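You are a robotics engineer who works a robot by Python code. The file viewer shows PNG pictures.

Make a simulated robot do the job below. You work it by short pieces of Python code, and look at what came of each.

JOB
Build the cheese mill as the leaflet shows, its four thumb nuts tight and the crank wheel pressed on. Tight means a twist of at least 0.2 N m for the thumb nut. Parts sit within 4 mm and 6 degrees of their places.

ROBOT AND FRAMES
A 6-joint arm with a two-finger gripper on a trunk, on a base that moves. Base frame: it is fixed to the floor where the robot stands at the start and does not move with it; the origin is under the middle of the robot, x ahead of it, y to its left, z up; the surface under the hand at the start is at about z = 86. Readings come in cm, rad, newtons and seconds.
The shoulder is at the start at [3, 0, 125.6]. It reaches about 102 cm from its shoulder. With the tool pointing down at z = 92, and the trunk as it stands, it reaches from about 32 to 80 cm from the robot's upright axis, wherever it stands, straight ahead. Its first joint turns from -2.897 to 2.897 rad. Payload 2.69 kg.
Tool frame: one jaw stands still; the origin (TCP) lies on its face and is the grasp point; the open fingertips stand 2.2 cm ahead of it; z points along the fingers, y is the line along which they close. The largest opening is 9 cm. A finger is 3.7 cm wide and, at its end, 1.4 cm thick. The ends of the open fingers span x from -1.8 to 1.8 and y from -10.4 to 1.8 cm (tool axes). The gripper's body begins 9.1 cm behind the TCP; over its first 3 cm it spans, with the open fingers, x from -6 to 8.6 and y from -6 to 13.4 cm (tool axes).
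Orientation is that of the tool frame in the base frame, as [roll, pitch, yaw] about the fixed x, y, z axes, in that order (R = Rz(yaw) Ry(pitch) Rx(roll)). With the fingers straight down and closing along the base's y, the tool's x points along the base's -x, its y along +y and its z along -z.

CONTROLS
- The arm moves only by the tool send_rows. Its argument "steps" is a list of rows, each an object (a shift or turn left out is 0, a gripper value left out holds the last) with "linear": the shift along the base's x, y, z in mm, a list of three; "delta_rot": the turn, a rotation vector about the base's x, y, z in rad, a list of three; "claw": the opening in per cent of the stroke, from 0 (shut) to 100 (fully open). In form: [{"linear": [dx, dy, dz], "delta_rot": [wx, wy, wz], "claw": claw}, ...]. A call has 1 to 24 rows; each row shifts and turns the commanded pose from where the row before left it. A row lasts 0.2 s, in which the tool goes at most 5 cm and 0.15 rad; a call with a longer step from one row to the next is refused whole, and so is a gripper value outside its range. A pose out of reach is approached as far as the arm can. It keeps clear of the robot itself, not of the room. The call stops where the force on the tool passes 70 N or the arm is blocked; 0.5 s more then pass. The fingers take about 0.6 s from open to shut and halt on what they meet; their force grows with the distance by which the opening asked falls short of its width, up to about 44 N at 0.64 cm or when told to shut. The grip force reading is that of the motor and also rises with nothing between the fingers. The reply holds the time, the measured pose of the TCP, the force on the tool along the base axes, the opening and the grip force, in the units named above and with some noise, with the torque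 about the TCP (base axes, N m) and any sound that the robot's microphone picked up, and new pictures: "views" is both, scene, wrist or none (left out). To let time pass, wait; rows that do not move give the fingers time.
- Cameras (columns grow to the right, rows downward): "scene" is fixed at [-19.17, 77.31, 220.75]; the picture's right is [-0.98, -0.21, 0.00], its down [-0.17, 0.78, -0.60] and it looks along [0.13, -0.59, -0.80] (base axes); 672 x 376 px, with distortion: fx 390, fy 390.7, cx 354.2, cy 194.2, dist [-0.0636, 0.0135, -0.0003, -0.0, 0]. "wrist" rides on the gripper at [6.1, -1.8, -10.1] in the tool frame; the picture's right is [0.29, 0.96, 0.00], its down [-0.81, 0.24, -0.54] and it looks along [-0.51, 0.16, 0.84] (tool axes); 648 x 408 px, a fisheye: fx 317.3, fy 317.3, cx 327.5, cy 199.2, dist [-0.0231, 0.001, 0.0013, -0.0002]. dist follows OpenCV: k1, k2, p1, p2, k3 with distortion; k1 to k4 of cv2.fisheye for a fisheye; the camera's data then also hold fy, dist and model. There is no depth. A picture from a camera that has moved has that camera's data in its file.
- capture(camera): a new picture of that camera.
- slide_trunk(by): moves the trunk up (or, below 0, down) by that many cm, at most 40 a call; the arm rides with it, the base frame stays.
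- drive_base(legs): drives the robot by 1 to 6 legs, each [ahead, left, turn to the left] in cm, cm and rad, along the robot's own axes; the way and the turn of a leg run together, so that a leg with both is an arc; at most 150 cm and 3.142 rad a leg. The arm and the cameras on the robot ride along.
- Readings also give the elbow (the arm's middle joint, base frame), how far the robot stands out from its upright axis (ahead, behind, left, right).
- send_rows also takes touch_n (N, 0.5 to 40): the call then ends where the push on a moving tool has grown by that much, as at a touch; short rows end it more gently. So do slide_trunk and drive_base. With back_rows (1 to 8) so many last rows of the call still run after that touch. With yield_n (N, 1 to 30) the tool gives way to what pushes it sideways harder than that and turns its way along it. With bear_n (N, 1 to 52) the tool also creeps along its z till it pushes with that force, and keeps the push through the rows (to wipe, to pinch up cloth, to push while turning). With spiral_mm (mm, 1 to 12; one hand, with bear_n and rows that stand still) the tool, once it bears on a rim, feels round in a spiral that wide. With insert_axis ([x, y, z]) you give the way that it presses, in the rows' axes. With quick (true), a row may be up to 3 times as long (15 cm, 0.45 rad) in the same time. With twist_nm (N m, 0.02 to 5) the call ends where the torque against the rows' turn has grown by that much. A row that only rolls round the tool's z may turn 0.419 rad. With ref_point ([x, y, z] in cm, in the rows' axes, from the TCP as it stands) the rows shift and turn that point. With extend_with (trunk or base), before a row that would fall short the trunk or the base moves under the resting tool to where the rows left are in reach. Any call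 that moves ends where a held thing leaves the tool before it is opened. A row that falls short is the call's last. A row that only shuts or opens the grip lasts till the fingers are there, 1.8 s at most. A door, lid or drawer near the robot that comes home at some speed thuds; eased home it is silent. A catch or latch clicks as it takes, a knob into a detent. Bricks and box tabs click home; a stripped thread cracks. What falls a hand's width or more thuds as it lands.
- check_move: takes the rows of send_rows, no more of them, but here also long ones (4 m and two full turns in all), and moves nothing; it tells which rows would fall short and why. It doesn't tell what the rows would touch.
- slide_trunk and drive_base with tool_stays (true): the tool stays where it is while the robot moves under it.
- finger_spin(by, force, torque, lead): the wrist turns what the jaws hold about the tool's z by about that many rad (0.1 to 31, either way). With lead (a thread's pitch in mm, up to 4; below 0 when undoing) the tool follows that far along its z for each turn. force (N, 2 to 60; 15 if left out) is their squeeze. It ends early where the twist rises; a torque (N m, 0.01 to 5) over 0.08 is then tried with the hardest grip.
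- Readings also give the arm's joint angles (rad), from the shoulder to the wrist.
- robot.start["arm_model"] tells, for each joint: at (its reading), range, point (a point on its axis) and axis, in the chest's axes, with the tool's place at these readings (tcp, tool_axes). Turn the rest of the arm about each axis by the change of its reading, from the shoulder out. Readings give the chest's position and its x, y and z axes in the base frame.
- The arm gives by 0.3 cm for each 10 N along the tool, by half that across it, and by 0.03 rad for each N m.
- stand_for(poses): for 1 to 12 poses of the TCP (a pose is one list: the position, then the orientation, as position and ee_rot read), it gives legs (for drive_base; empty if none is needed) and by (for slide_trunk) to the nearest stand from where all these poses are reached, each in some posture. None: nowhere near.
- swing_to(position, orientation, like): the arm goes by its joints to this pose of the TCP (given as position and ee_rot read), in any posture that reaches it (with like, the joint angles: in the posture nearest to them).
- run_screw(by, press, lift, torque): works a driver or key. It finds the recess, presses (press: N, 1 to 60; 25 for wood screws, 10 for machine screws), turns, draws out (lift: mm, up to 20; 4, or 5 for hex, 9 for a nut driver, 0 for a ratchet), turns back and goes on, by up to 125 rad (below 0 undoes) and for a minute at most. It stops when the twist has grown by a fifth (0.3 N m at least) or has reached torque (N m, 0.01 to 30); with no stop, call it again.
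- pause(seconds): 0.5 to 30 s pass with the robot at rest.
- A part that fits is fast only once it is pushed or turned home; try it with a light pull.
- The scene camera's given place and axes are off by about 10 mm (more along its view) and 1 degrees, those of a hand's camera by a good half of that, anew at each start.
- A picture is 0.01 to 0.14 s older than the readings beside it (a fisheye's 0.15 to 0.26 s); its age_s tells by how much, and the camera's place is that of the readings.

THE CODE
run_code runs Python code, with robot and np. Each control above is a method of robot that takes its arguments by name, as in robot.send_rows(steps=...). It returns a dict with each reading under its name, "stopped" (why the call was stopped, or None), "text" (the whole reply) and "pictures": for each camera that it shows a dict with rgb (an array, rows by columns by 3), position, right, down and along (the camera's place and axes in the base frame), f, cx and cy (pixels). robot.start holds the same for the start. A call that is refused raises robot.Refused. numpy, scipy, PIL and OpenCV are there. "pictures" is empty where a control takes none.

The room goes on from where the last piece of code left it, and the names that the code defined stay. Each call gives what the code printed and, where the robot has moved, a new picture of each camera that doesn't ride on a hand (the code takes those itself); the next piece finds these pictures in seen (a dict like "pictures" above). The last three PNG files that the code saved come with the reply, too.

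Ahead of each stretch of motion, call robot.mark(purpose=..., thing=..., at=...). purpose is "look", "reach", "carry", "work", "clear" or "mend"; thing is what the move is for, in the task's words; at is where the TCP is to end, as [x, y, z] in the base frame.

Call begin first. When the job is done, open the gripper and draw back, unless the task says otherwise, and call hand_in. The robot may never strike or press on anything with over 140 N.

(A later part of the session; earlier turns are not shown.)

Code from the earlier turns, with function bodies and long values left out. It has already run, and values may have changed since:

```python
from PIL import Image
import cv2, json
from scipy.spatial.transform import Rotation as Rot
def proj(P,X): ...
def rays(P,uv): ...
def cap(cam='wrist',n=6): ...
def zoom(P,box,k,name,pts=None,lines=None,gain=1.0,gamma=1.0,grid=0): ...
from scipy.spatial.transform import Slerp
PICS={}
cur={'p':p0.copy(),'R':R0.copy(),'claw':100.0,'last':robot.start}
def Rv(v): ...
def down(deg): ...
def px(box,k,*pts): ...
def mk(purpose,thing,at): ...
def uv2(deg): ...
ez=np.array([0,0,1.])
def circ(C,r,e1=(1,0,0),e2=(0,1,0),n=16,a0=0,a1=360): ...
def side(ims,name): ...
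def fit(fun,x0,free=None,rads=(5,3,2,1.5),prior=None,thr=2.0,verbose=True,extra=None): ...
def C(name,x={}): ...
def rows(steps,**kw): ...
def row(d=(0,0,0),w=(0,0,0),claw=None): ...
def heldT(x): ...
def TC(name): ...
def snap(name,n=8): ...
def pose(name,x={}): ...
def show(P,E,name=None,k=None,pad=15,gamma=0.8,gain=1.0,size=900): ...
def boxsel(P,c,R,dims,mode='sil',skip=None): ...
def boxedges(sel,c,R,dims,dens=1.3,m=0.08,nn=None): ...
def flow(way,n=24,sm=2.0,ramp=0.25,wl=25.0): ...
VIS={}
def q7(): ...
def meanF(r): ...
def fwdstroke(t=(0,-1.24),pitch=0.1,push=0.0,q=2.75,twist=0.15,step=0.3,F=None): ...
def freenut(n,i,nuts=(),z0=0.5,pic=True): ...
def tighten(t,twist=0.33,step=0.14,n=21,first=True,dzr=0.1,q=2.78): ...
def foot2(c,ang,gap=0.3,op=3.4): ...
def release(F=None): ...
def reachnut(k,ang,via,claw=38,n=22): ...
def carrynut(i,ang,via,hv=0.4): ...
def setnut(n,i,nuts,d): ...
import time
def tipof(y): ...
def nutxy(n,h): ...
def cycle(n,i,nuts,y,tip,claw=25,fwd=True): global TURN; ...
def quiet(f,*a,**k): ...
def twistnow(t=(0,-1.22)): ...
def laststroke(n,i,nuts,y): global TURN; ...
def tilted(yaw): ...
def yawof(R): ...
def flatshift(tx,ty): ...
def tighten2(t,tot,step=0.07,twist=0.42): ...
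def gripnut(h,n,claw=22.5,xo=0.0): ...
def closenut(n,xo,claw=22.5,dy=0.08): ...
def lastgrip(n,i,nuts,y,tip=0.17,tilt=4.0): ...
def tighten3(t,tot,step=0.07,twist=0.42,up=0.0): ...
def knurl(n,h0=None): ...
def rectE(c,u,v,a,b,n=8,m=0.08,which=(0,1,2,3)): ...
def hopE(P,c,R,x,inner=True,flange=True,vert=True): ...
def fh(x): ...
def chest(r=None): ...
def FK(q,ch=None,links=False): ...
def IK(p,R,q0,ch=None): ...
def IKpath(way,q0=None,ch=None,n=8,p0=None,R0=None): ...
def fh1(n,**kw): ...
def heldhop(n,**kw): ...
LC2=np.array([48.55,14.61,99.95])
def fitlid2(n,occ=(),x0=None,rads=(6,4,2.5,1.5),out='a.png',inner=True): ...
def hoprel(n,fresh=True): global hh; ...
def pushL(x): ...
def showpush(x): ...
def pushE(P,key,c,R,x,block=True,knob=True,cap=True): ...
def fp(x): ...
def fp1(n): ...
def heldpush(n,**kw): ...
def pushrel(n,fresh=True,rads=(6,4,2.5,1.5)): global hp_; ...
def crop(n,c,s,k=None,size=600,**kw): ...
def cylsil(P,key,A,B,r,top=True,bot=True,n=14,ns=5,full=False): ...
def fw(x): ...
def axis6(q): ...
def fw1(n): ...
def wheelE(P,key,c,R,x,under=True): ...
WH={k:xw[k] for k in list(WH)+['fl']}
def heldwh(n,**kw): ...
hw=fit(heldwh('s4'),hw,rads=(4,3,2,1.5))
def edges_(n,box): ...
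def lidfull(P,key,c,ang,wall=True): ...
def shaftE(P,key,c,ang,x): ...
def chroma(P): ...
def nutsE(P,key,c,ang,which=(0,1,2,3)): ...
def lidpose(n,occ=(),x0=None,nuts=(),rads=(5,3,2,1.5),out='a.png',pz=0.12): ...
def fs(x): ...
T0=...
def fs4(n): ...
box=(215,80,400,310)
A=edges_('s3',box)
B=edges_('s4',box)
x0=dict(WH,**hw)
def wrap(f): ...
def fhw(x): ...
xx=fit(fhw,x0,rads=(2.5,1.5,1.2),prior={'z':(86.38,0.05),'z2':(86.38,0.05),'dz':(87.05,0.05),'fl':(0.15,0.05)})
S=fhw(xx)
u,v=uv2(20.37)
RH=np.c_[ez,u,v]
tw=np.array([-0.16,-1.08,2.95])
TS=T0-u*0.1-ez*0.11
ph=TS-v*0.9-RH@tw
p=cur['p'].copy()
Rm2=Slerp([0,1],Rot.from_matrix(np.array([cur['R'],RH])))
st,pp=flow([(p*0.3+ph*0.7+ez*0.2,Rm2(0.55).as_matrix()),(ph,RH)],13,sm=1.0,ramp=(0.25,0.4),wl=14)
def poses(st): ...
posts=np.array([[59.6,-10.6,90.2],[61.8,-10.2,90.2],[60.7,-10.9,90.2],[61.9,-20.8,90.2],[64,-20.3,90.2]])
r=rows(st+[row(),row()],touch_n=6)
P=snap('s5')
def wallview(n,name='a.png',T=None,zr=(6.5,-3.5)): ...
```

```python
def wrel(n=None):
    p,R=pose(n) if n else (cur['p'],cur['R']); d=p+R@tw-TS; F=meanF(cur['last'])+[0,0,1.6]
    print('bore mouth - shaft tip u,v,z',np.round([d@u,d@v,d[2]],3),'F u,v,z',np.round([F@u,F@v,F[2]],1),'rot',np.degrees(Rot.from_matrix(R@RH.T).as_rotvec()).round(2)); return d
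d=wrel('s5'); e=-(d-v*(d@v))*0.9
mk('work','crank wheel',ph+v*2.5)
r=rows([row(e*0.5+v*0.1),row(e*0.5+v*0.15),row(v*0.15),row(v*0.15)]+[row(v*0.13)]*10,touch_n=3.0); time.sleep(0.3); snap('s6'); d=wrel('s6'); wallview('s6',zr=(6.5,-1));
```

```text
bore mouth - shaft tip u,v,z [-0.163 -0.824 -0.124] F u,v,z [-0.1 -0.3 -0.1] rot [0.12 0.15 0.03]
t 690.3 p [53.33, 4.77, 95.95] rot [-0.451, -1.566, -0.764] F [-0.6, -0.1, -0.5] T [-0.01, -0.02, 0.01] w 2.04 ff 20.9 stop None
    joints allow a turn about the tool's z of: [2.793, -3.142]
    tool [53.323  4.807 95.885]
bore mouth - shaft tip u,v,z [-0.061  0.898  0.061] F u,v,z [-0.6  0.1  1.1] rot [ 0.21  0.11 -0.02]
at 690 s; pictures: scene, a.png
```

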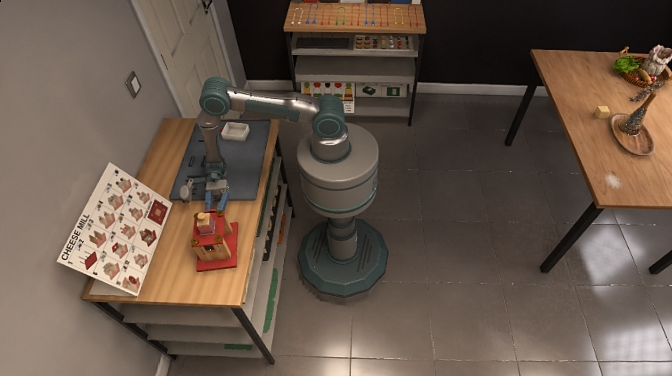

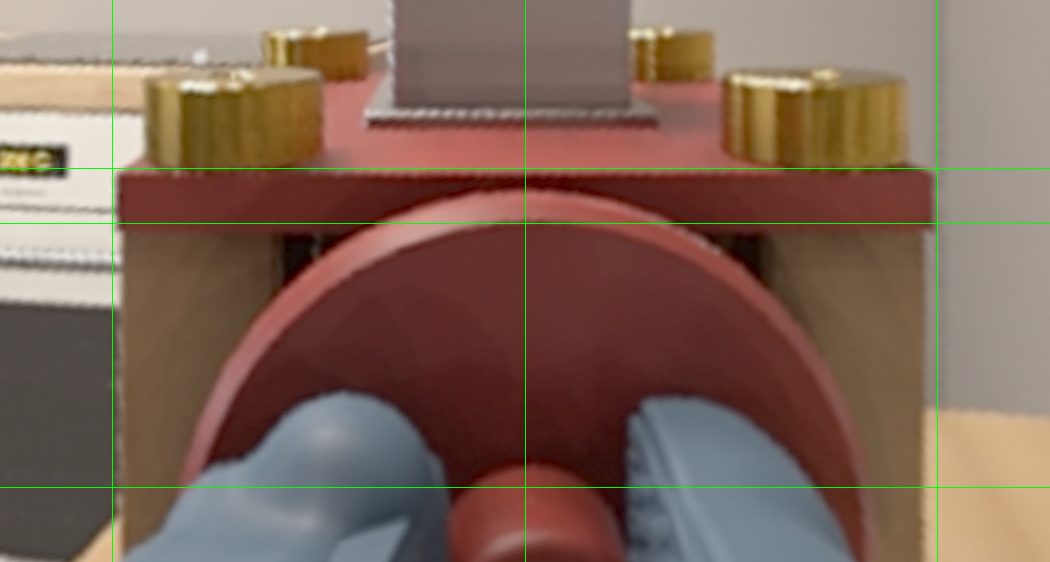

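```python
r=rows([row(v*0.12)]*12,touch_n=4.0); time.sleep(0.3); snap('s7'); d=wrel('s7'); wallview('s7',zr=(6.5,-1)); print(r['text'][:600])
```

```text
t 692.5 p [53.17, 5.58, 95.94] rot [-0.336, -1.567, -0.885] F [2.8, 1.0, 0.6] T [0.05, 0.0, -0.24] w 2.04 ff 21.7 stop stopped in row 8: the force on the tool changed by as much as was asked; the commanded pose now lies on the row's line, as far along as the tool got
    joints allow a turn about the tool's z of: [2.793, -3.142] | heard: snap | stopped in row 8: the force on the tool changed by as much as was asked; the commanded pose now lies on the row's line, as far along as the tool got
    tool [53.215  5.533 95.903]
bore mouth - shaft tip u,v,z [0.11  1.624 0.081] F u,v,z [ 3.  -0.   2.2] rot [ 0.2   0.16 -0.39]
time: 692.5
position: [53.17, 5.58, 95.94]
ee_rot: [-0.336, -1.567, -0.885]
force: [2.8, 1.0, 0.6]
ft_torque: [0.05, 0.0, -0.24]
grip_width: 2.04
finger_force: 21.7
joint angles: [-0.284, 1.18, 0.0, 1.784, 1.511, 1.585, 0.175]
elbow: [50.69, -19.97, 132.19]
joints allow a turn about the tool's z of: [2.793, -3.142]
trunk travel left (down, up): [-27.4, 26.6]
robot x, y, heading: [10.75, -31.12, 0.005]
stands out: [60.0, 27.0, 39.1, 27.0]
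chest position: [10.89, -30.85, 120.49]
chest axes: [[1.0, 0.002, -0.0037], [-0.002, 1.0, -0.0011], [0.0037, 0.0011, 1.0]]
heard: snap
stopped in row 8: the f
at 692 s; pictures: scene, a.png
```

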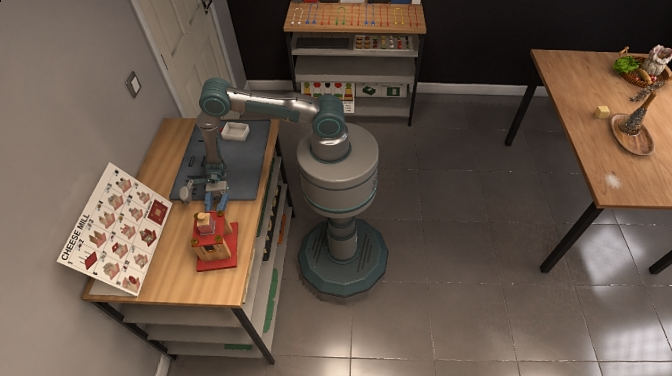

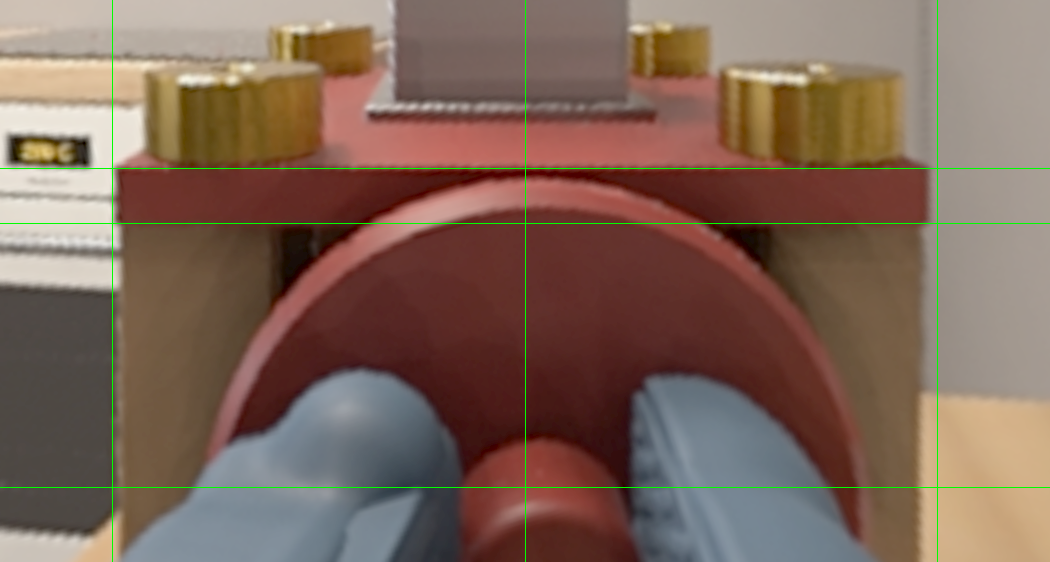

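```python
r=rows([row(-v*0.07)]*6,touch_n=3.0); time.sleep(0.3); snap('s8'); d=wrel('s8'); print([l for l in r['text'].split('\n') if 'heard' in l or 'stopped' in l])
```

```text
t 694.0 p [53.33, 5.26, 95.95] rot [-0.395, -1.567, -0.824] F [-0.3, 3.0, -2.2] T [0.0, 0.01, -0.14] w 2.04 ff 21.3 stop None
    joints allow a turn about the tool's z of: [2.793, -3.142]
    tool [53.36   5.279 95.965]
bore mouth - shaft tip u,v,z [0.149 1.332 0.142] F u,v,z [ 0.8  2.9 -0.6] rot [ 0.19  0.13 -0.23]
[]
at 694 s; pictures: scene
```

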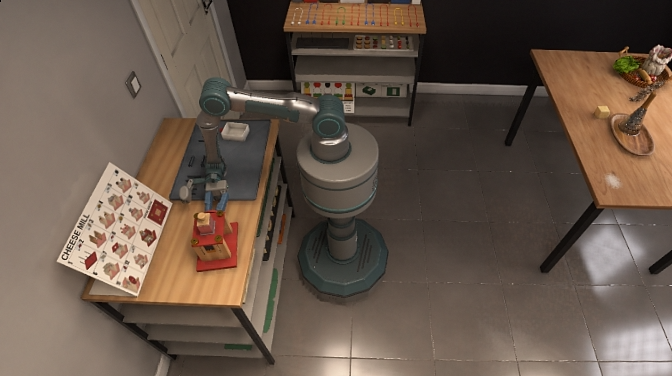

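```python
for n in ('s5','s6','s7','s8'):
    h=fit(heldwh(n),dict(hw,hz=2.9),rads=(3,2,1.5),prior={'ha':(1.8,1),'hb':(1.3,1)},verbose=False); l=quiet(lidpose,n,nuts=(0,1),x0=dict(x=48.56,y=14.66,z=99.92,a=20.4),rads=(3,2,1.5),out=None)
    p,R=pose(n); c=p+R@heldT(h)[0]-np.array([l['x'],l['y'],l['z']]); print(n,{k:round(x,2) for k,x in h.items()},{k:round(x,2) for k,x in l.items()},'wheel in lid frame',np.round([c@u,c@v,c[2]],2))
box=(215,20,440,310); side([zoom(TC(n),box,4,None,gamma=0.6) for n in ('s7','s8')],'a.png')
```

```text
s5 {'hx': -0.04, 'hy': -1.13, 'hz': 2.77, 'ha': 2.41, 'hb': 2.97, 'hc': -0.09} {'x': 48.62, 'y': 14.71, 'z': 99.91, 'a': 20.7} wheel in lid frame [-0.27 -9.87 -4.24]
s6 {'hx': -0.04, 'hy': -1.13, 'hz': 2.77, 'ha': 2.37, 'hb': 2.85, 'hc': -0.04} {'x': 48.68, 'y': 14.57, 'z': 99.89, 'a': 20.63} wheel in lid frame [-0.17 -8.   -4.03]
s7 {'hx': -0.05, 'hy': -1.12, 'hz': 2.79, 'ha': 2.16, 'hb': 2.85, 'hc': 0.41} {'x': 48.5, 'y': 14.74, 'z': 99.93, 'a': 20.94} wheel in lid frame [ 0.11 -7.47 -4.06]
s8 {'hx': -0.05, 'hy': -1.11, 'hz': 2.78, 'ha': 1.97, 'hb': 2.73, 'hc': 0.4} {'x': 48.6, 'y': 14.8, 'z': 99.92, 'a': 20.41} wheel in lid frame [ 0.05 -7.79 -3.99]
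at 694 s; pictures: a.png
```

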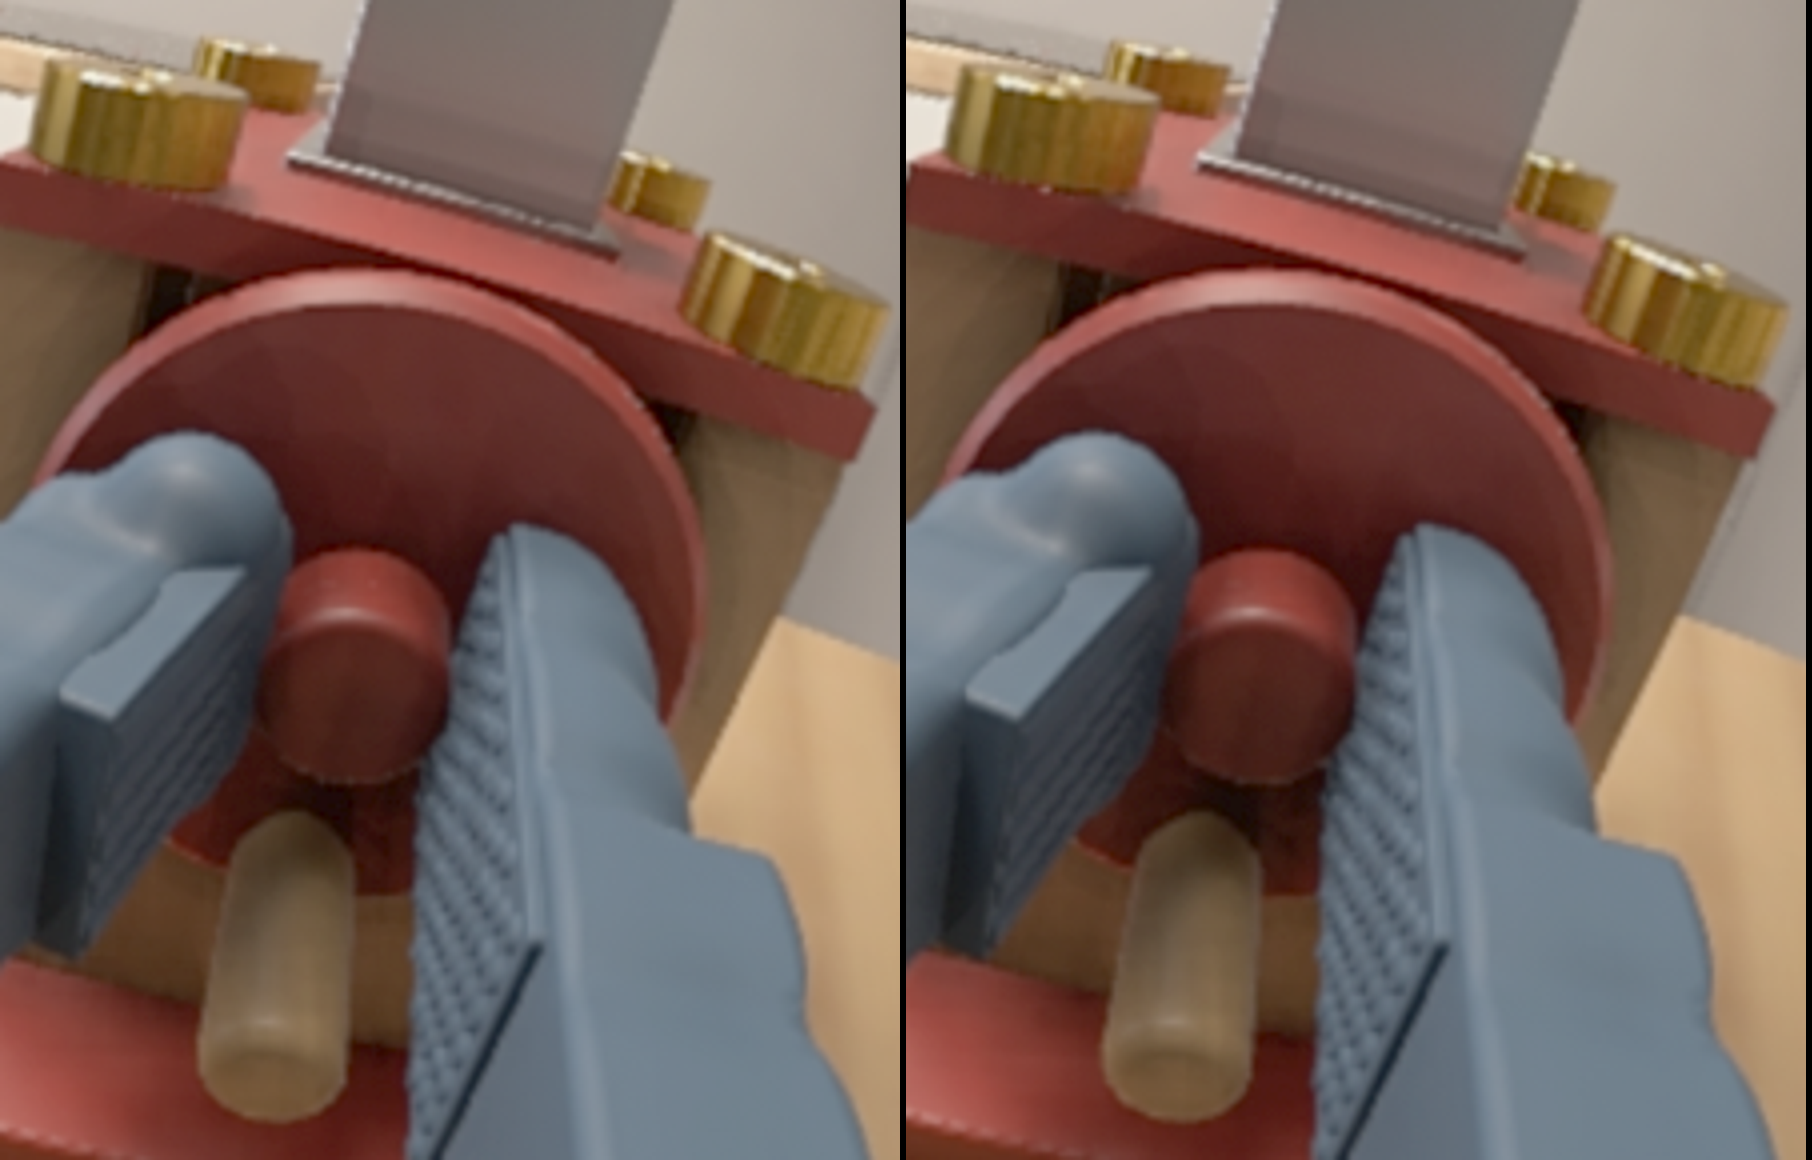

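```python
r=rows([row(v*0.09-u*0.02),row(v*0.09)]+[row(v*0.08)]*8,touch_n=9.0); time.sleep(0.3); snap('s9'); d=wrel('s9'); print([l for l in r['text'].split('\n') if 'heard' in l or 'stopped' in l])
n='s9'; h=fit(heldwh(n),dict(hw,hz=2.9),rads=(3,2,1.5),prior={'ha':(1.8,1),'hb':(1.3,1)},verbose=False); l=quiet(lidpose,n,nuts=(0,1),x0=dict(x=48.56,y=14.66,z=99.92,a=20.4),rads=(3,2,1.5),out=None)
p,R=pose(n); c=p+R@heldT(h)[0]-np.array([l['x'],l['y'],l['z']]); print(n,{k:round(x,2) for k,x in h.items()},{k:round(x,2) for k,x in l.items()},'wheel in lid frame',np.round([c@u,c@v,c[2]],2))
```

```text
t 696.8 p [53.18, 5.42, 96.01] rot [-0.389, -1.567, -0.831] F [-0.4, -3.0, 0.4] T [-0.04, 0.01, -0.15] w 2.04 ff 20.9 stop stopped in row 10: the force on the tool changed by as much as was asked; the commanded pose now lies on the row's line, as far along as the tool got
    joints allow a turn about the tool's z of: [2.793, -3.142] | stopped in row 10: the force on the tool changed by as much as was asked; the commanded pose now lies on the row's line, as far along as the tool got
    tool [53.167  5.475 95.932]
bore mouth - shaft tip u,v,z [0.035 1.582 0.108] F u,v,z [-1.4 -2.7  2. ] rot [ 0.2   0.11 -0.23]
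["stopped in row 10: the force on the tool changed by as much as was asked; the commanded pose now lies on the row's line, as far along as the tool got"]
s9 {'hx': -0.05, 'hy': -1.1, 'hz': 2.8, 'ha': 1.55, 'hb': 2.76, 'hc': 0.46} {'x': 48.57, 'y': 14.71, 'z': 99.96, 'a': 20.58} wheel in lid frame [ 0.01 -7.46 -4.06]
at 697 s; pictures: scene
```

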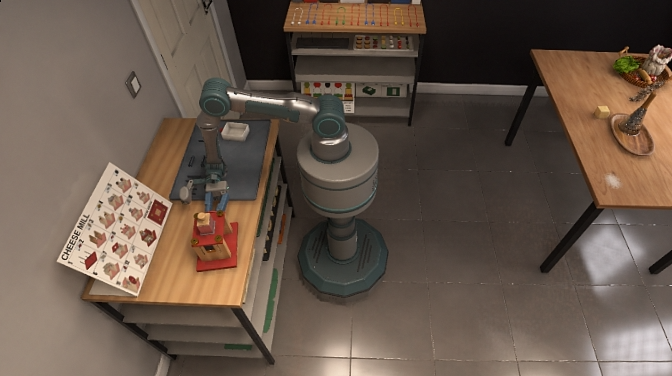

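```python
P=C('q10'); 
# crop c.png: zoom box (505,70,590,200), k=7, rot90 ccw, x offset 986
def back(x,y):
    x-=986; Wz=85*7; X=Wz-1-y; Y=x; return px((505,70),7,(X,Y))[0]
pts=np.array([back(*q) for q in ((1325,145),(1647,170),(1265,385),(1573,388))])
def norm(P,uv):
    r=rays(P,uv); return np.c_[r@P['right'],r@P['down']]/(r@P['along'])[:,None]
dst=np.array([(5.49,4.19),(-5.49,4.19),(5.49,-4.19),(-5.49,-4.19)],np.float32)
H=cv2.getPerspectiveTransform(dst,norm(P,pts).astype(np.float32))
V,U=np.meshgrid(np.linspace(12,-14,1300),np.linspace(9,-10,950)); q=np.stack([V,U,np.ones_like(V)],-1)@H.T; q=q[...,:2]/q[...,2:]
X=P['position']+10*(P['along']+q[...,:1]*P['right']+q[...,1:]*P['down'])
uv=proj(P,X.reshape(-1,3)).reshape(950,1300,2).astype(np.float32); im=cv2.remap(P['rgb'],uv[...,0],uv[...,1],cv2.INTER_CUBIC).astype(float); im=np.clip(255*(im/200)**0.7,0,255).astype(np.uint8)
for a in range(-13,12): cv2.line(im,(int((12-a)*50),0),(int((12-a)*50),14),(0,255,0),1); cv2.putText(im,str(a),(int((12-a)*50)-10,28),0,0.45,(0,255,0))
for a in range(-9,9): cv2.line(im,(0,int((9-a)*50)),(14,int((9-a)*50)),(0,255,0),1); cv2.putText(im,str(a),(16,int((9-a)*50)+5),0,0.45,(0,255,0))
Image.fromarray(im).save('a.png')
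c=np.array([66,-44.5,89]); good=[]
for n in PICS:
    try:
        P=C(n); q=proj(P,c[None])[0]; D=np.linalg.norm(c-P['position'])
        if 60<q[0]<590 and 30<q[1]<380 and (c-P['position'])@P['along']>0 and D<36: good.append((n,np.round(q),np.round(P['position'],1),round(D,1)))
    except Exception as e: pass
for g in good: print(g)
side([crop(n,c,8,gamma=0.8) for n in ('n1','c1','o1')],'b.png')
```

```text
('c1', array([559., 164.]), array([ 82.5, -49.2, 104.6]), np.float64(23.2))
('n1', array([521., 160.]), array([ 77.1, -47.9, 102. ]), np.float64(17.5))
('n2', array([542., 180.]), array([ 77.3, -48. , 100. ]), np.float64(16.2))
('o1', array([477., 324.]), array([ 85.5, -55.9, 101.9]), np.float64(26.0))
('o3', array([488., 336.]), array([ 86. , -55.5, 100.5]), np.float64(25.6))
('o4', array([491., 338.]), array([ 86. , -55.5, 100.2]), np.float64(25.4))
('q1', array([ 94., 108.]), array([ 56.8, -52.4, 101.9]), np.float64(17.8))
('q2', array([ 74., 118.]), array([ 57. , -52.3, 100.1]), np.float64(16.3))
('q2b', array([ 60., 122.]), array([ 56.6, -52.3,  99.4]), np.float64(16.0))
('r1', array([115., 232.]), array([ 45.5, -37.1, 105.8]), np.float64(27.5))
('r2', array([ 96., 268.]), array([ 45.6, -37.7, 101.6]), np.float64(24.9))
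('r6', array([136., 170.]), array([ 57.5, -60.1, 108.4]), np.float64(26.3))
('r7', array([124., 193.]), array([ 58. , -60.1, 105.6]), np.float64(24.1))
at 697 s; pictures: a.png, b.png
```

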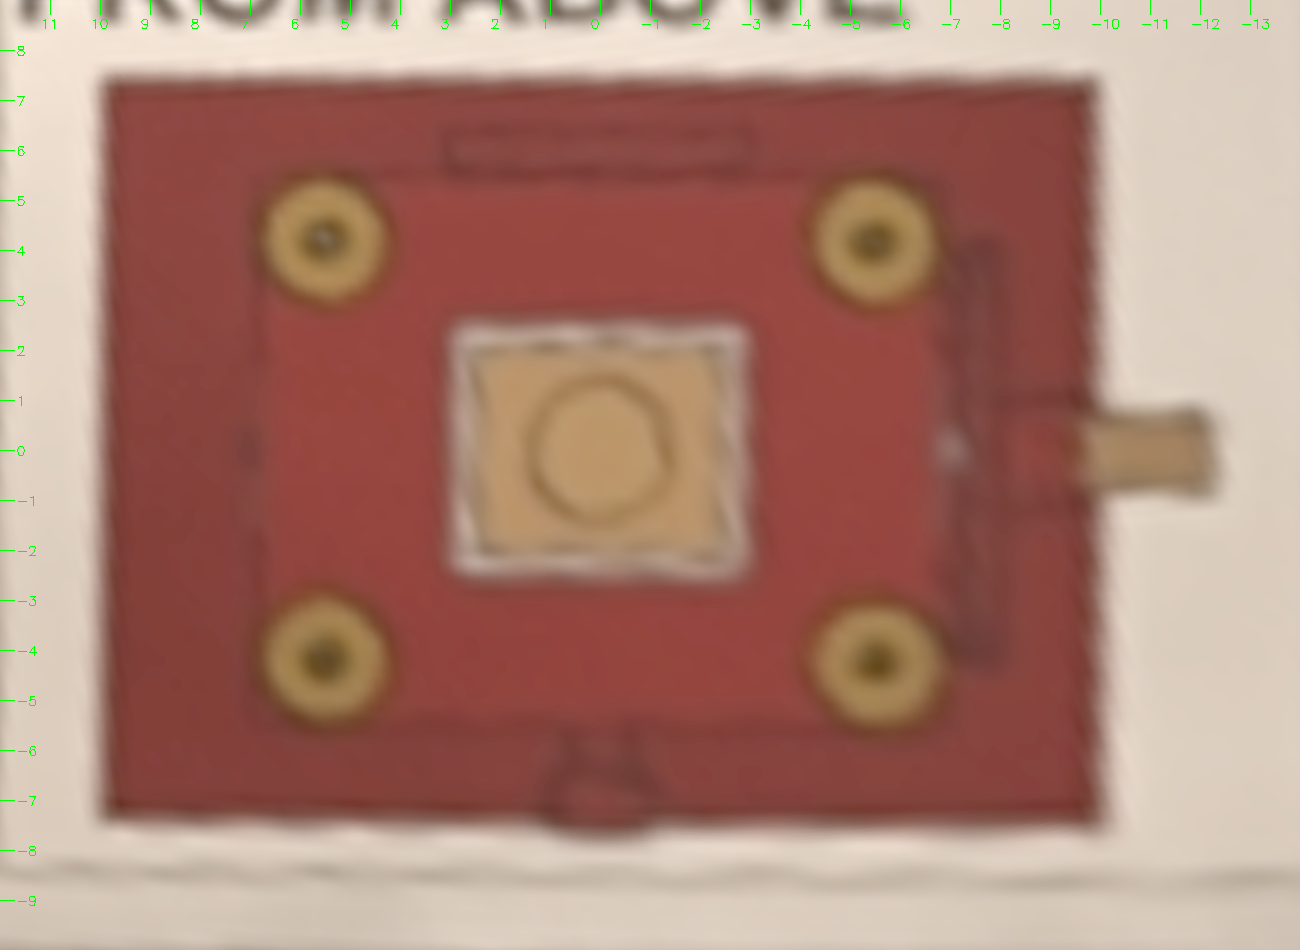

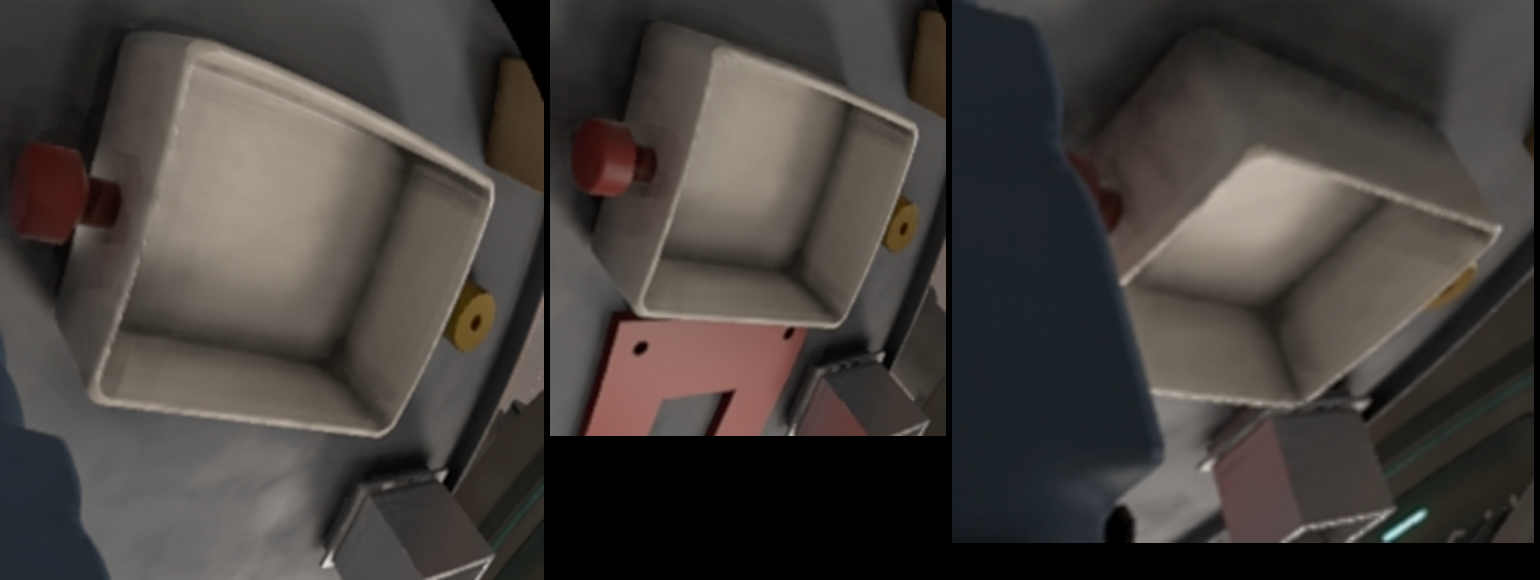

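```python
DR=dict(x=66,y=-44.6,a=4,L=11.0,W=8.2,H=4.1,t=0.25,kz=2.1,kr=1.1,k0=1.1,k1=2.2,sr=0.55)
def drawL(x):
    u,v=uv2(x['a']); c=np.array([x['x'],x['y'],86.33]); Q=[c+u*s*x['L']/2+v*t*x['W']/2 for s,t in((-1,-1),(1,-1),(1,1),(-1,1),(-1,-1))]
    L=[Q,[q+ez*x['H'] for q in Q]]+[[q,q+ez*x['H']] for q in Q[:4]]
    for k in ('k0','k1'): L.append((circ(c+u*(x['L']/2+x[k])+ez*x['kz'],x['kr'],v,ez,n=25,a1=359.9)[0],(0,255,255)))
    return L
side([crop(n,(66,-44.5,89),8,gamma=0.8,lines=drawL(DR)) for n in ('n1','c1','r7')],'b.png')
```

```text
at 697 s; pictures: b.png
```

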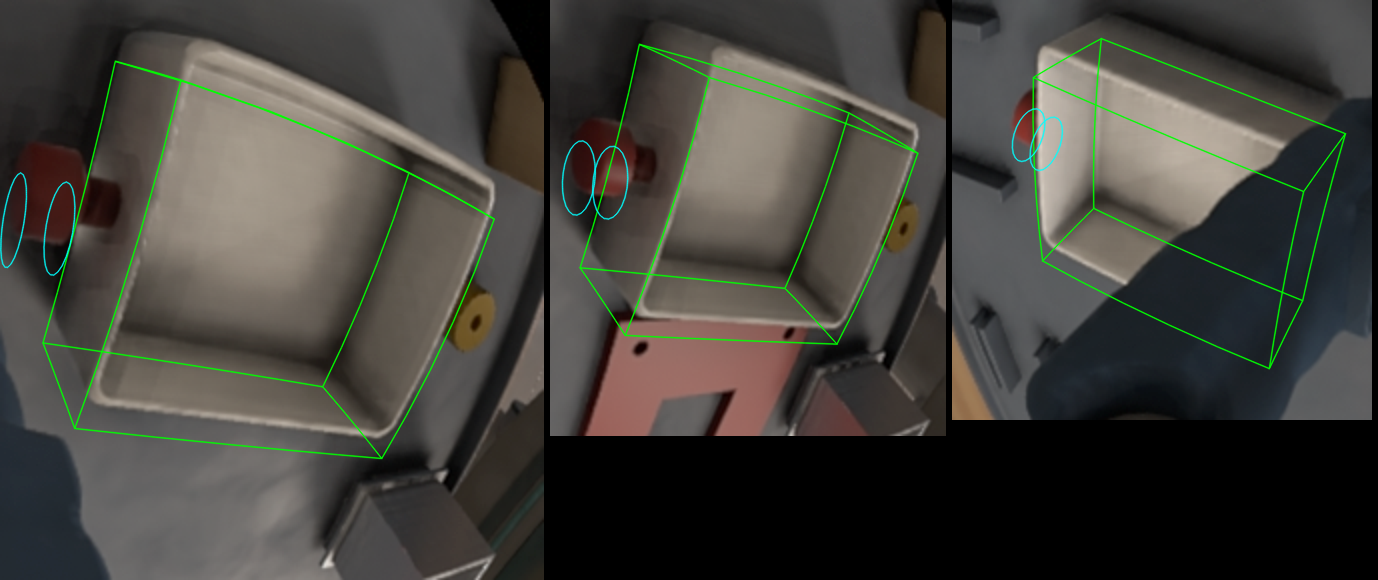

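```python
def drawE(P,key,c,R,x,knob=True,inner=False):
    "c: centre of the underside; R columns: toward knob, side, up"
    u,v,w=R.T; cc=c+w*x['H']/2; dims=(x['L'],x['W'],x['H'])
    if (key,'d') not in VIS: VIS[key,'d']=[e for e in boxsel(P,cc,R,dims,'sil') if e[0]!=2]
    E=boxedges(VIS[key,'d'],cc,R,dims,nn=(14,12,0),m=0.1)
    d=R.T@(P['position']-cc); near=VIS.setdefault((key,'near'),[i for i,t in enumerate((d[0]<-x['L']/2,d[0]>x['L']/2,d[1]<-x['W']/2,d[1]>x['W']/2)) if t])
    E+=rectE(c+w*x['H'],u,v,x['L']-2*x['t'],x['W']-2*x['t'],10,0.12,near)
    occ=[(cc,R,(x['L']/2-0.4,x['W']/2-0.4,x['H']/2-0.1))]
    if knob:
        A=c+u*(x['L']/2+x['k0'])+w*x['kz']; B=c+u*(x['L']/2+x['k1'])+w*x['kz']
        fr=VIS.setdefault((key,'fr'),(P['position']-B)@u>0)
        E+=cylsil(P,(key,'k'),A,B,x['kr'],n=7,ns=4) if fr else cylsil(P,(key,'k'),B,A,x['kr'],n=7,ns=4)
        occ.append(((A+B)/2,R,((x['k1']-x['k0'])/2-0.1,x['kr']*0.68,x['kr']*0.68)))
    P['occ']=list(P.get('occ') or [])+occ
    return E
names=('n1','c1','r7','r6','q1','o1','r2')
def fd(x):
    o=[]
    for n in names:
        P=C(n,x); P['occ']=None; u,v=uv2(x['a']); o.append((P,drawE(P,('dr',n),np.array([x['x'],x['y'],86.33]),np.c_[u,v,ez],x)))
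    return o
x0=dict(DR,x=65.85,y=-45.45,a=3,L=10.7,W=8.4,H=4.1); pr={}
for n in names:
    for k in 'xyz': x0[n+'_'+k]=0; pr[n+'_'+k]=(0,0.08)
xd=fit(fd,x0,['x','y','a','L','W','H'],rads=(7,5,3),prior=pr)
xd=fit(fd,xd,[k for k in x0 if k!='sr'],rads=(4,3,2,1.5),prior=pr)
S=fd(xd); side([show(P,E,size=700,gamma=0.8) for P,E in S[:3]],'a.png'); side([show(P,E,size=600,gamma=0.8) for P,E in S[4:]],'b.png')
```

```text
x=66.058(0.00) y=-45.435(0.00) a=4.341(0.04) L=10.883(0.01) W=8.595(0.01) H=3.912(0.01) | n [78, 81, 50, 55, 53, 56, 31] med 0.56
x=66.089(0.03) y=-45.442(0.03) a=4.012(0.04) L=11.011(0.03) W=8.576(0.02) H=3.792(0.02) t=0.256(0.01) kz=1.989(0.02) kr=1.112(0.01) k0=1.125(0.01) k1=2.135(0.01) n1_x=0.071(0.04) n1_y=-0.056(0.03) n1_z=-0.072(0.03) c1_x=0.102(0.04) c1_y=-0.088(0.03) c1_z=-0.081(0.03) r7_x=0.004(0.04) r7_y=0.102(0.04) r7_z=-0.035(0.04) r6_x=0.044(0.04) r6_y=-0.150(0.04) r6_z=0.040(0.04) q1_x=-0.132(0.04) q1_y=0.009(0.03) q1_z=-0.031(0.03) o1_x=-0.003(0.04) o1_y=0.033(0.03) o1_z=-0.116(0.03) r2_x=-0.085(0.05) r2_y=0.150(0.05) r2_z=-0.153(0.04) | n [77, 74, 52, 49, 50, 56, 31] med 0.13
at 697 s; pictures: a.png, b.png
```

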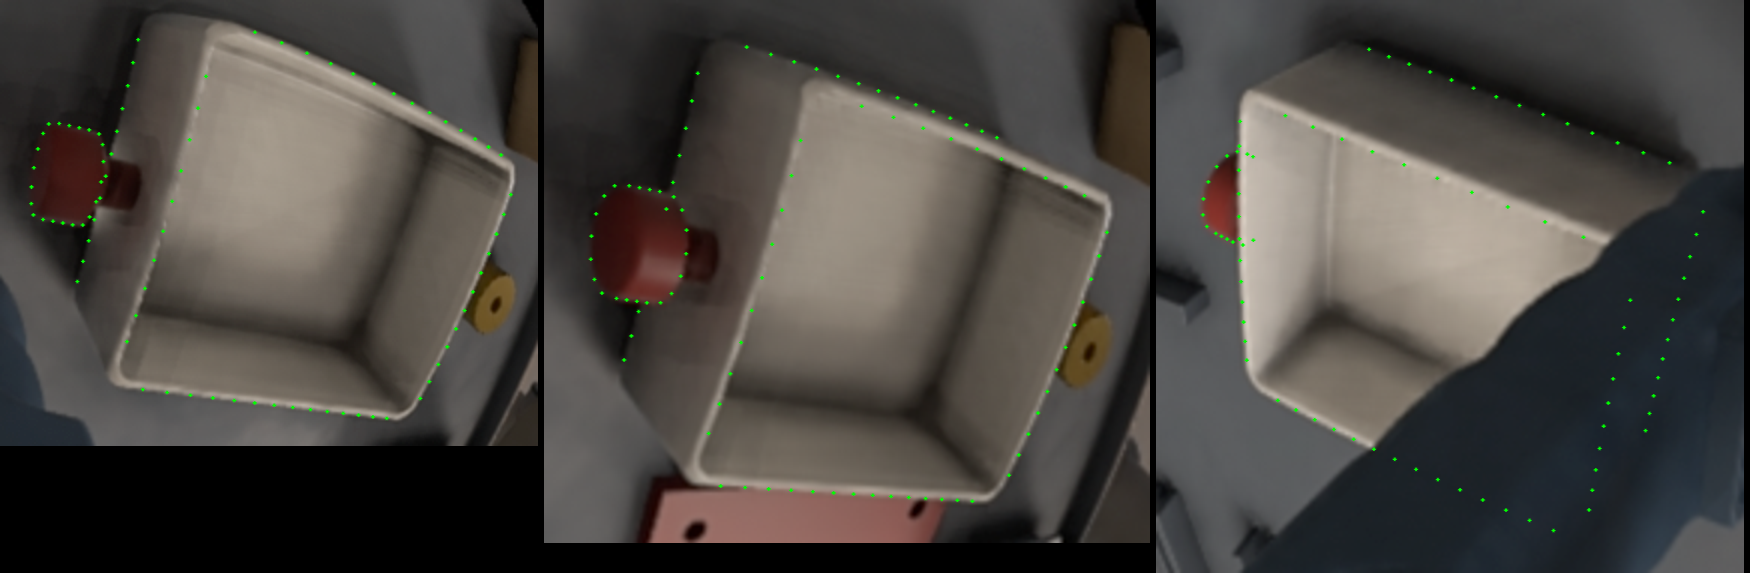

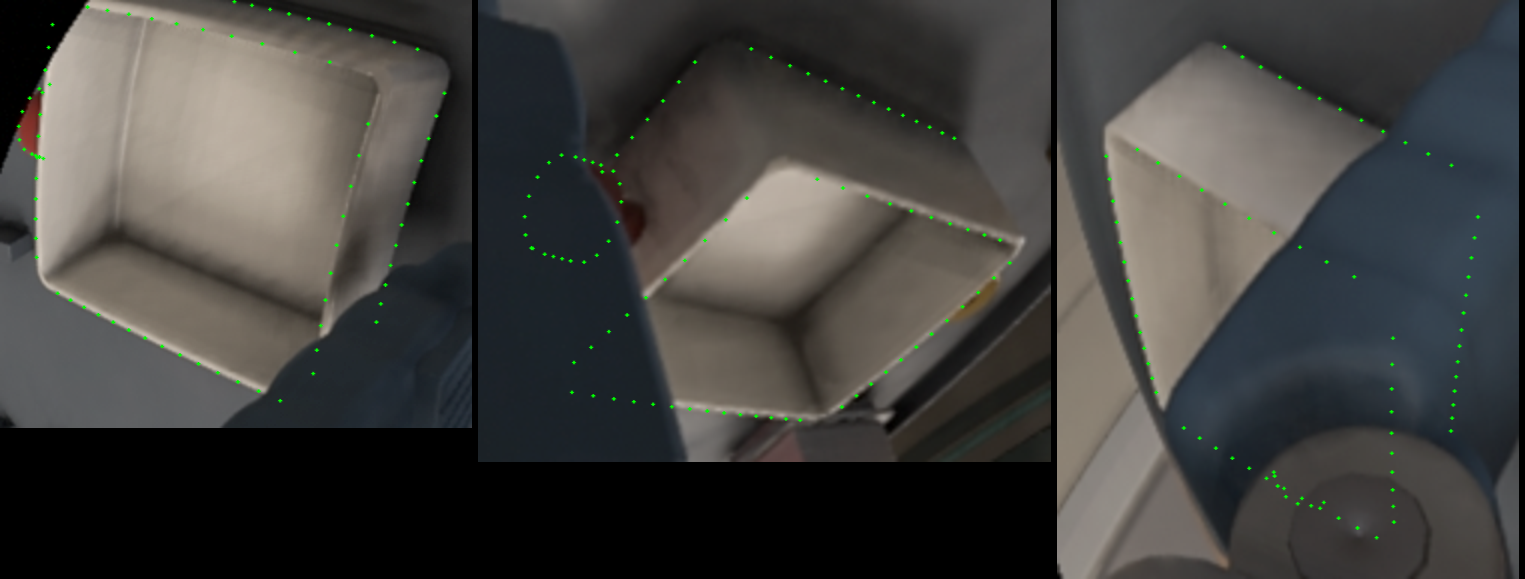

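```python
DR={k:xd[k] for k in DR}; DR.update(H=3.85)
T=TC('s5')
for q in ((120,560),(128,540),(150,620),(140,665),(215,450),(310,370),(440,285),(490,265),(222,660)):
    r=rays(T,np.array([[q[0]/2,q[1]/2]]))[0]; o=T['position']; print(q,[np.round(o+r*(xx-o[0])/r[0],1) for xx in (2.3,1.5,0)])
print(T['position'])
side([zoom(S_,(150,150,260,235),9,None,gamma=0.8) for S_ in (cap('scene',6),)],'a.png')
```

```text
(120, 560) [array([ 2.3, -5.6, -8.2]), array([ 1.5, -6.2, -7.7]), array([ 0. , -7.4, -6.9])]
(128, 540) [array([ 2.3, -5.7, -8. ]), array([ 1.5, -6.3, -7.5]), array([-0. , -7.5, -6.5])]
(150, 620) [array([ 2.3, -5. , -8.6]), array([ 1.5, -5.5, -8.2]), array([ 0. , -6.5, -7.5])]
(140, 665) [array([ 2.3, -4.8, -9.1]), array([ 1.5, -5.3, -8.7]), array([ 0. , -6.3, -8.2])]
(215, 450) [array([ 2.3, -5.5, -6.5]), array([ 1.5, -6.1, -5.7]), array([ 0. , -7.2, -4.3])]
(310, 370) [array([ 2.3, -5.2, -4.6]), array([ 1.5, -5.7, -3.6]), array([ 0. , -6.7, -1.5])]
(440, 285) [array([ 2.3, -4.4, -1.4]), array([ 1.5, -4.8,  0.2]), array([ 0. , -5.6,  3.3])]
(490, 265) [array([ 2.3, -3.8, -0.1]), array([ 1.5, -4.1,  1.8]), array([ 0. , -4.7,  5.3])]
(222, 660) [array([ 2.3, -4.2, -8.7]), array([ 1.5, -4.6, -8.3]), array([ 0. , -5.3, -7.6])]
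[  6.8    -2.05  -10.793]
at 697 s; pictures: a.png
```

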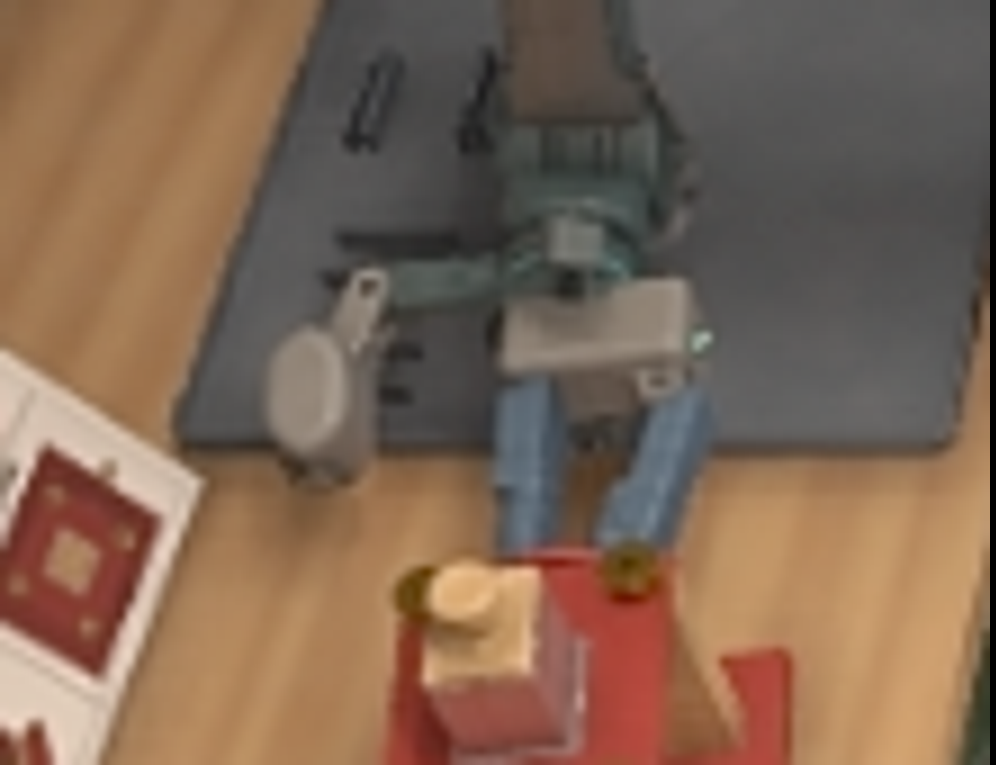

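```python
u,v=uv2(20.37); mk('clear','crank wheel',cur['p']-v*2+ez*2)
p=cur['p'].copy(); du,dv=uv2(DR['a']); gp=np.array([DR['x'],DR['y'],86.33+2.5])+du*(DR['L']/2+DR['k1']+0.55); Rg=down(DR['a']-90)
r=rows([row(-v*0.1,claw=33),row(u*0.3-v*0.15,claw=36),row(-v*0.6+ez*0.2),row(-v*0.8+ez*1.0)])
p=cur['p'].copy(); Rm=Slerp([0,1],Rot.from_matrix(np.array([cur['R'],Rg])))
way=[(p-v*2+ez*3.5,Rm(0.1).as_matrix(),36),(p*0.65+gp*0.35+ez*7,Rm(0.55).as_matrix(),40),(gp+[-1.5,5,9.5],Rm(0.97).as_matrix(),40),(gp+ez*6.8,Rg,40),(gp+ez*4.3,Rg,40)]
IKpath([w[:2] for w in way])
st,pp=flow(way,22,sm=1.8,ramp=(0.14,0.25),wl=16)
for p_,R_ in poses(st)[:10]:
    q=(posts-p_)@R_; db=np.linalg.norm(np.maximum(np.abs(q-[1.3,3.7,-11.3])-[7.3,9.7,2.2],0),axis=1); dc=np.where((q[:,2]<-12)&(q[:,2]>-29),np.hypot(q[:,0],q[:,1])-4.5,9)
    print(np.round(p_,1),'body',db.min().round(1),'wrist',dc.min().round(1),'camera v',((p_+R_@[8.6,-2,-9]-LC2)@v).round(1))
print(robot.check_move(steps=st)['text'])
snap('s10'); zoom(C('s10'),(0,0,648,408),2,'a.png',gamma=0.7);
```

```text
t 698.2 p [53.8, 4.11, 97.29] rot [-1.147, -1.567, -0.065] F [-0.7, -1.5, 0.0] T [0.0, -0.02, 0.0] w 3.24 ff 0.1 stop None
    joints allow a turn about the tool's z of: [2.793, -3.142]
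    tool [53.872  4.105 97.239]
[ 54.6   2.2 100.7] [-0.21  0.99  0.    1.88  1.41  1.46  0.29] err 0.0 min|q6| 1.46 
[ 61.  -13.  101.3] [-0.05  0.69  0.    1.91  0.9   0.96  0.76] err 0.0 min|q6| 0.96 
[ 72.8 -39.9  98.3] [0.17 0.79 0.   1.59 0.07 0.78 1.28] err 0.0 min|q6| 0.78 
[ 74.3 -44.9  95.6] [0.23 0.87 0.   1.51 0.   0.77 1.27] err 0.0 min|q6| 0.77 
[ 74.3 -44.9  93.1] [0.23 0.91 0.   1.5  0.   0.73 1.27] err 0.0 min|q6| 0.73 
flow max step 3.16 max turn 0.137
[54.   3.7 97.9] body 2.7 wrist 3.7 camera v -20.8
[54.5  2.6 99.6] body 4.9 wrist 6.4 camera v -21.3
[ 55.4   0.3 100.7] body 7.0 wrist 9.0 camera v -22.4
[ 56.6  -2.5 100.9] body 8.5 wrist 9.0 camera v -24.0
[ 57.8  -5.4 101. ] body 11.0 wrist 9.0 camera v -25.5
[ 59.   -8.3 101.1] body 11.6 wrist 9.0 camera v -27.0
[ 60.3 -11.3 101.2] body 13.1 wrist 9.0 camera v -28.5
[ 61.5 -14.2 101.1] body 14.7 wrist 9.0 camera v -30.2
[ 62.8 -17.  100.9] body 16.1 wrist 9.0 camera v -32.5
[ 64.  -19.9 100.5] body 17.8 wrist 9.0 camera v -34.8
every row is in reach
at 698 s; pictures: scene, a.png
```

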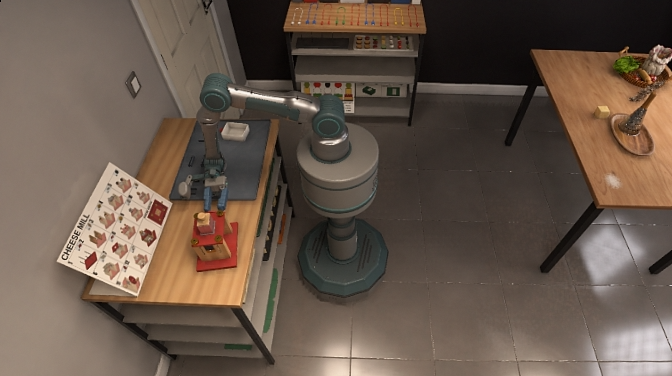

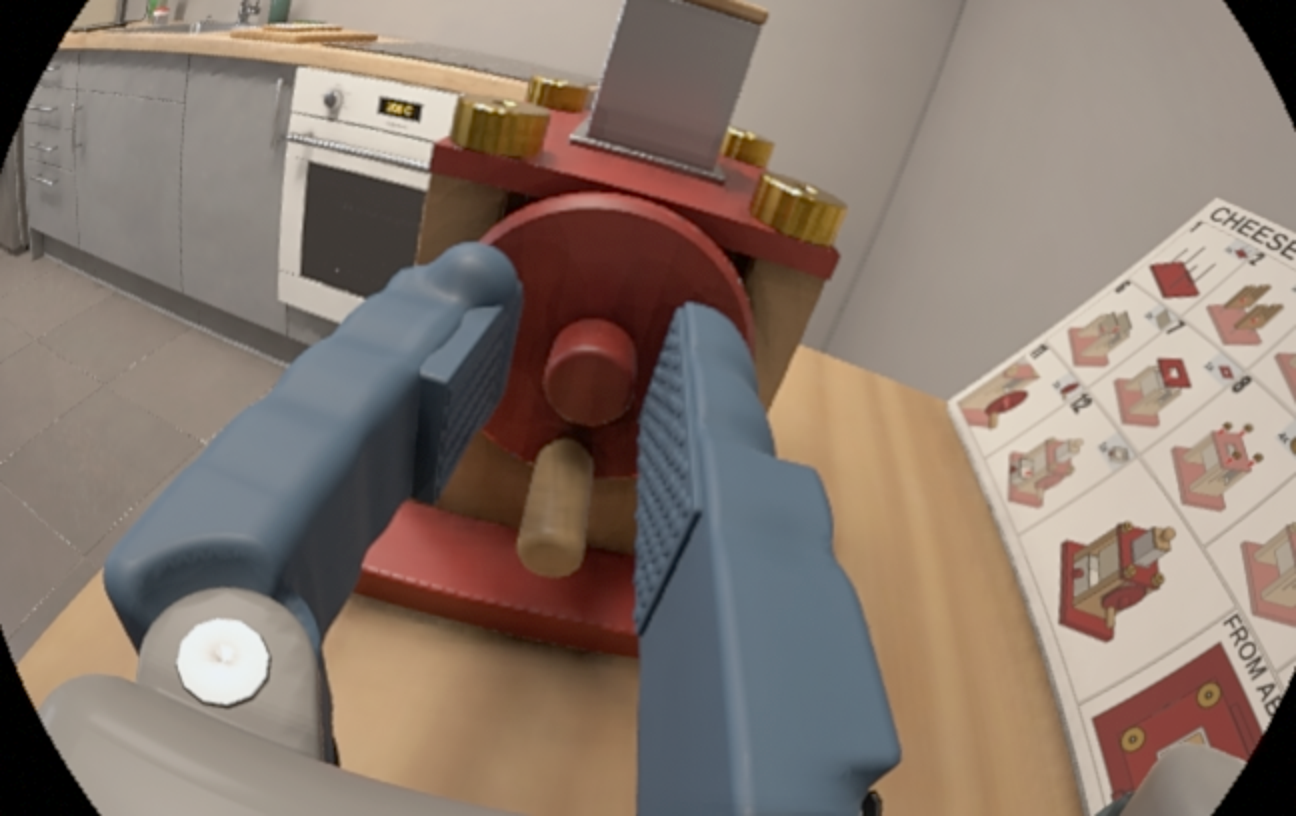

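```python
mk('reach','drawer',gp); r=rows(st+[row(),row()]); P=snap('t1')
def fd1(n):
    def f(x):
        P=C(n); P['occ']=None; u,v=uv2(x['a']); return [(P,drawE(P,('dr',n),np.array([x['x'],x['y'],x['z']]),np.c_[u,v,ez],DR))]
    return f
x=fit(fd1('t1'),dict(x=DR['x'],y=DR['y'],z=86.33,a=DR['a']),rads=(6,4,2,1.5),prior={'z':(86.33,0.1)})
side([show(*fd1('t1')(x)[0],size=800,gamma=0.8),zoom(P,(0,0,648,408),2,None,gamma=0.7)],'a.png'); p,R=pose('t1')
kn=np.array([x['x'],x['y'],x['z']])+uv2(x['a'])[0]*(DR['L']/2+DR['k1']); tt=R.T@(kn-p); print(tt,yawof(R))
```

```text
t 703.9 p [74.29, -44.78, 92.85] rot [3.139, -0.005, 1.646] F [-0.7, -0.1, -0.7] T [-0.02, -0.04, 0.0] w 3.59 ff 0.0 stop None
    mean force: [0.12, 0.11, 0.19] | joints allow a turn about the tool's z of: [1.745, -4.189]
    tool [ 74.342 -44.761  92.865]
x=66.060(0.01) y=-45.686(0.01) z=86.228(0.01) a=3.933(0.07) | n [74] med 0.27
[-0.382 -0.708  6.633] -85.70374830799247
at 704 s; pictures: scene
```

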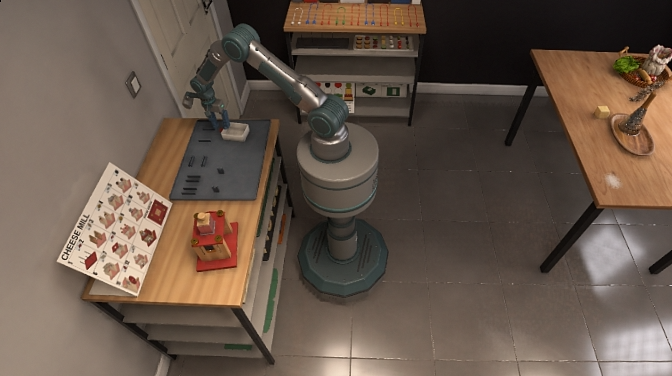

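```python
side([show(*fd1('t1')(x)[0],size=800,gamma=0.8),zoom(C('t1'),(0,0,648,408),2,None,gamma=0.7)],'b.png')
```

```text
at 704 s; pictures: none, as the robot has not moved
```

```python
import os
im=show(*fd1('t1')(x)[0],size=800,gamma=0.8); print(im.shape); Image.fromarray(im).save('d1.png'); zoom(C('t1'),(0,0,648,408),2,'d2.png',gamma=0.7); print([(f,os.path.getsize(f)) for f in ('a.png','b.png','d1.png','d2.png')],os.getcwd())
```

```text
(663, 789, 3)
[('a.png', 769019), ('b.png', 769019), ('d1.png', 226429), ('d2.png', 525253)] /workdir/runs/start0
at 704 s; pictures: d1.png, d2.png
```

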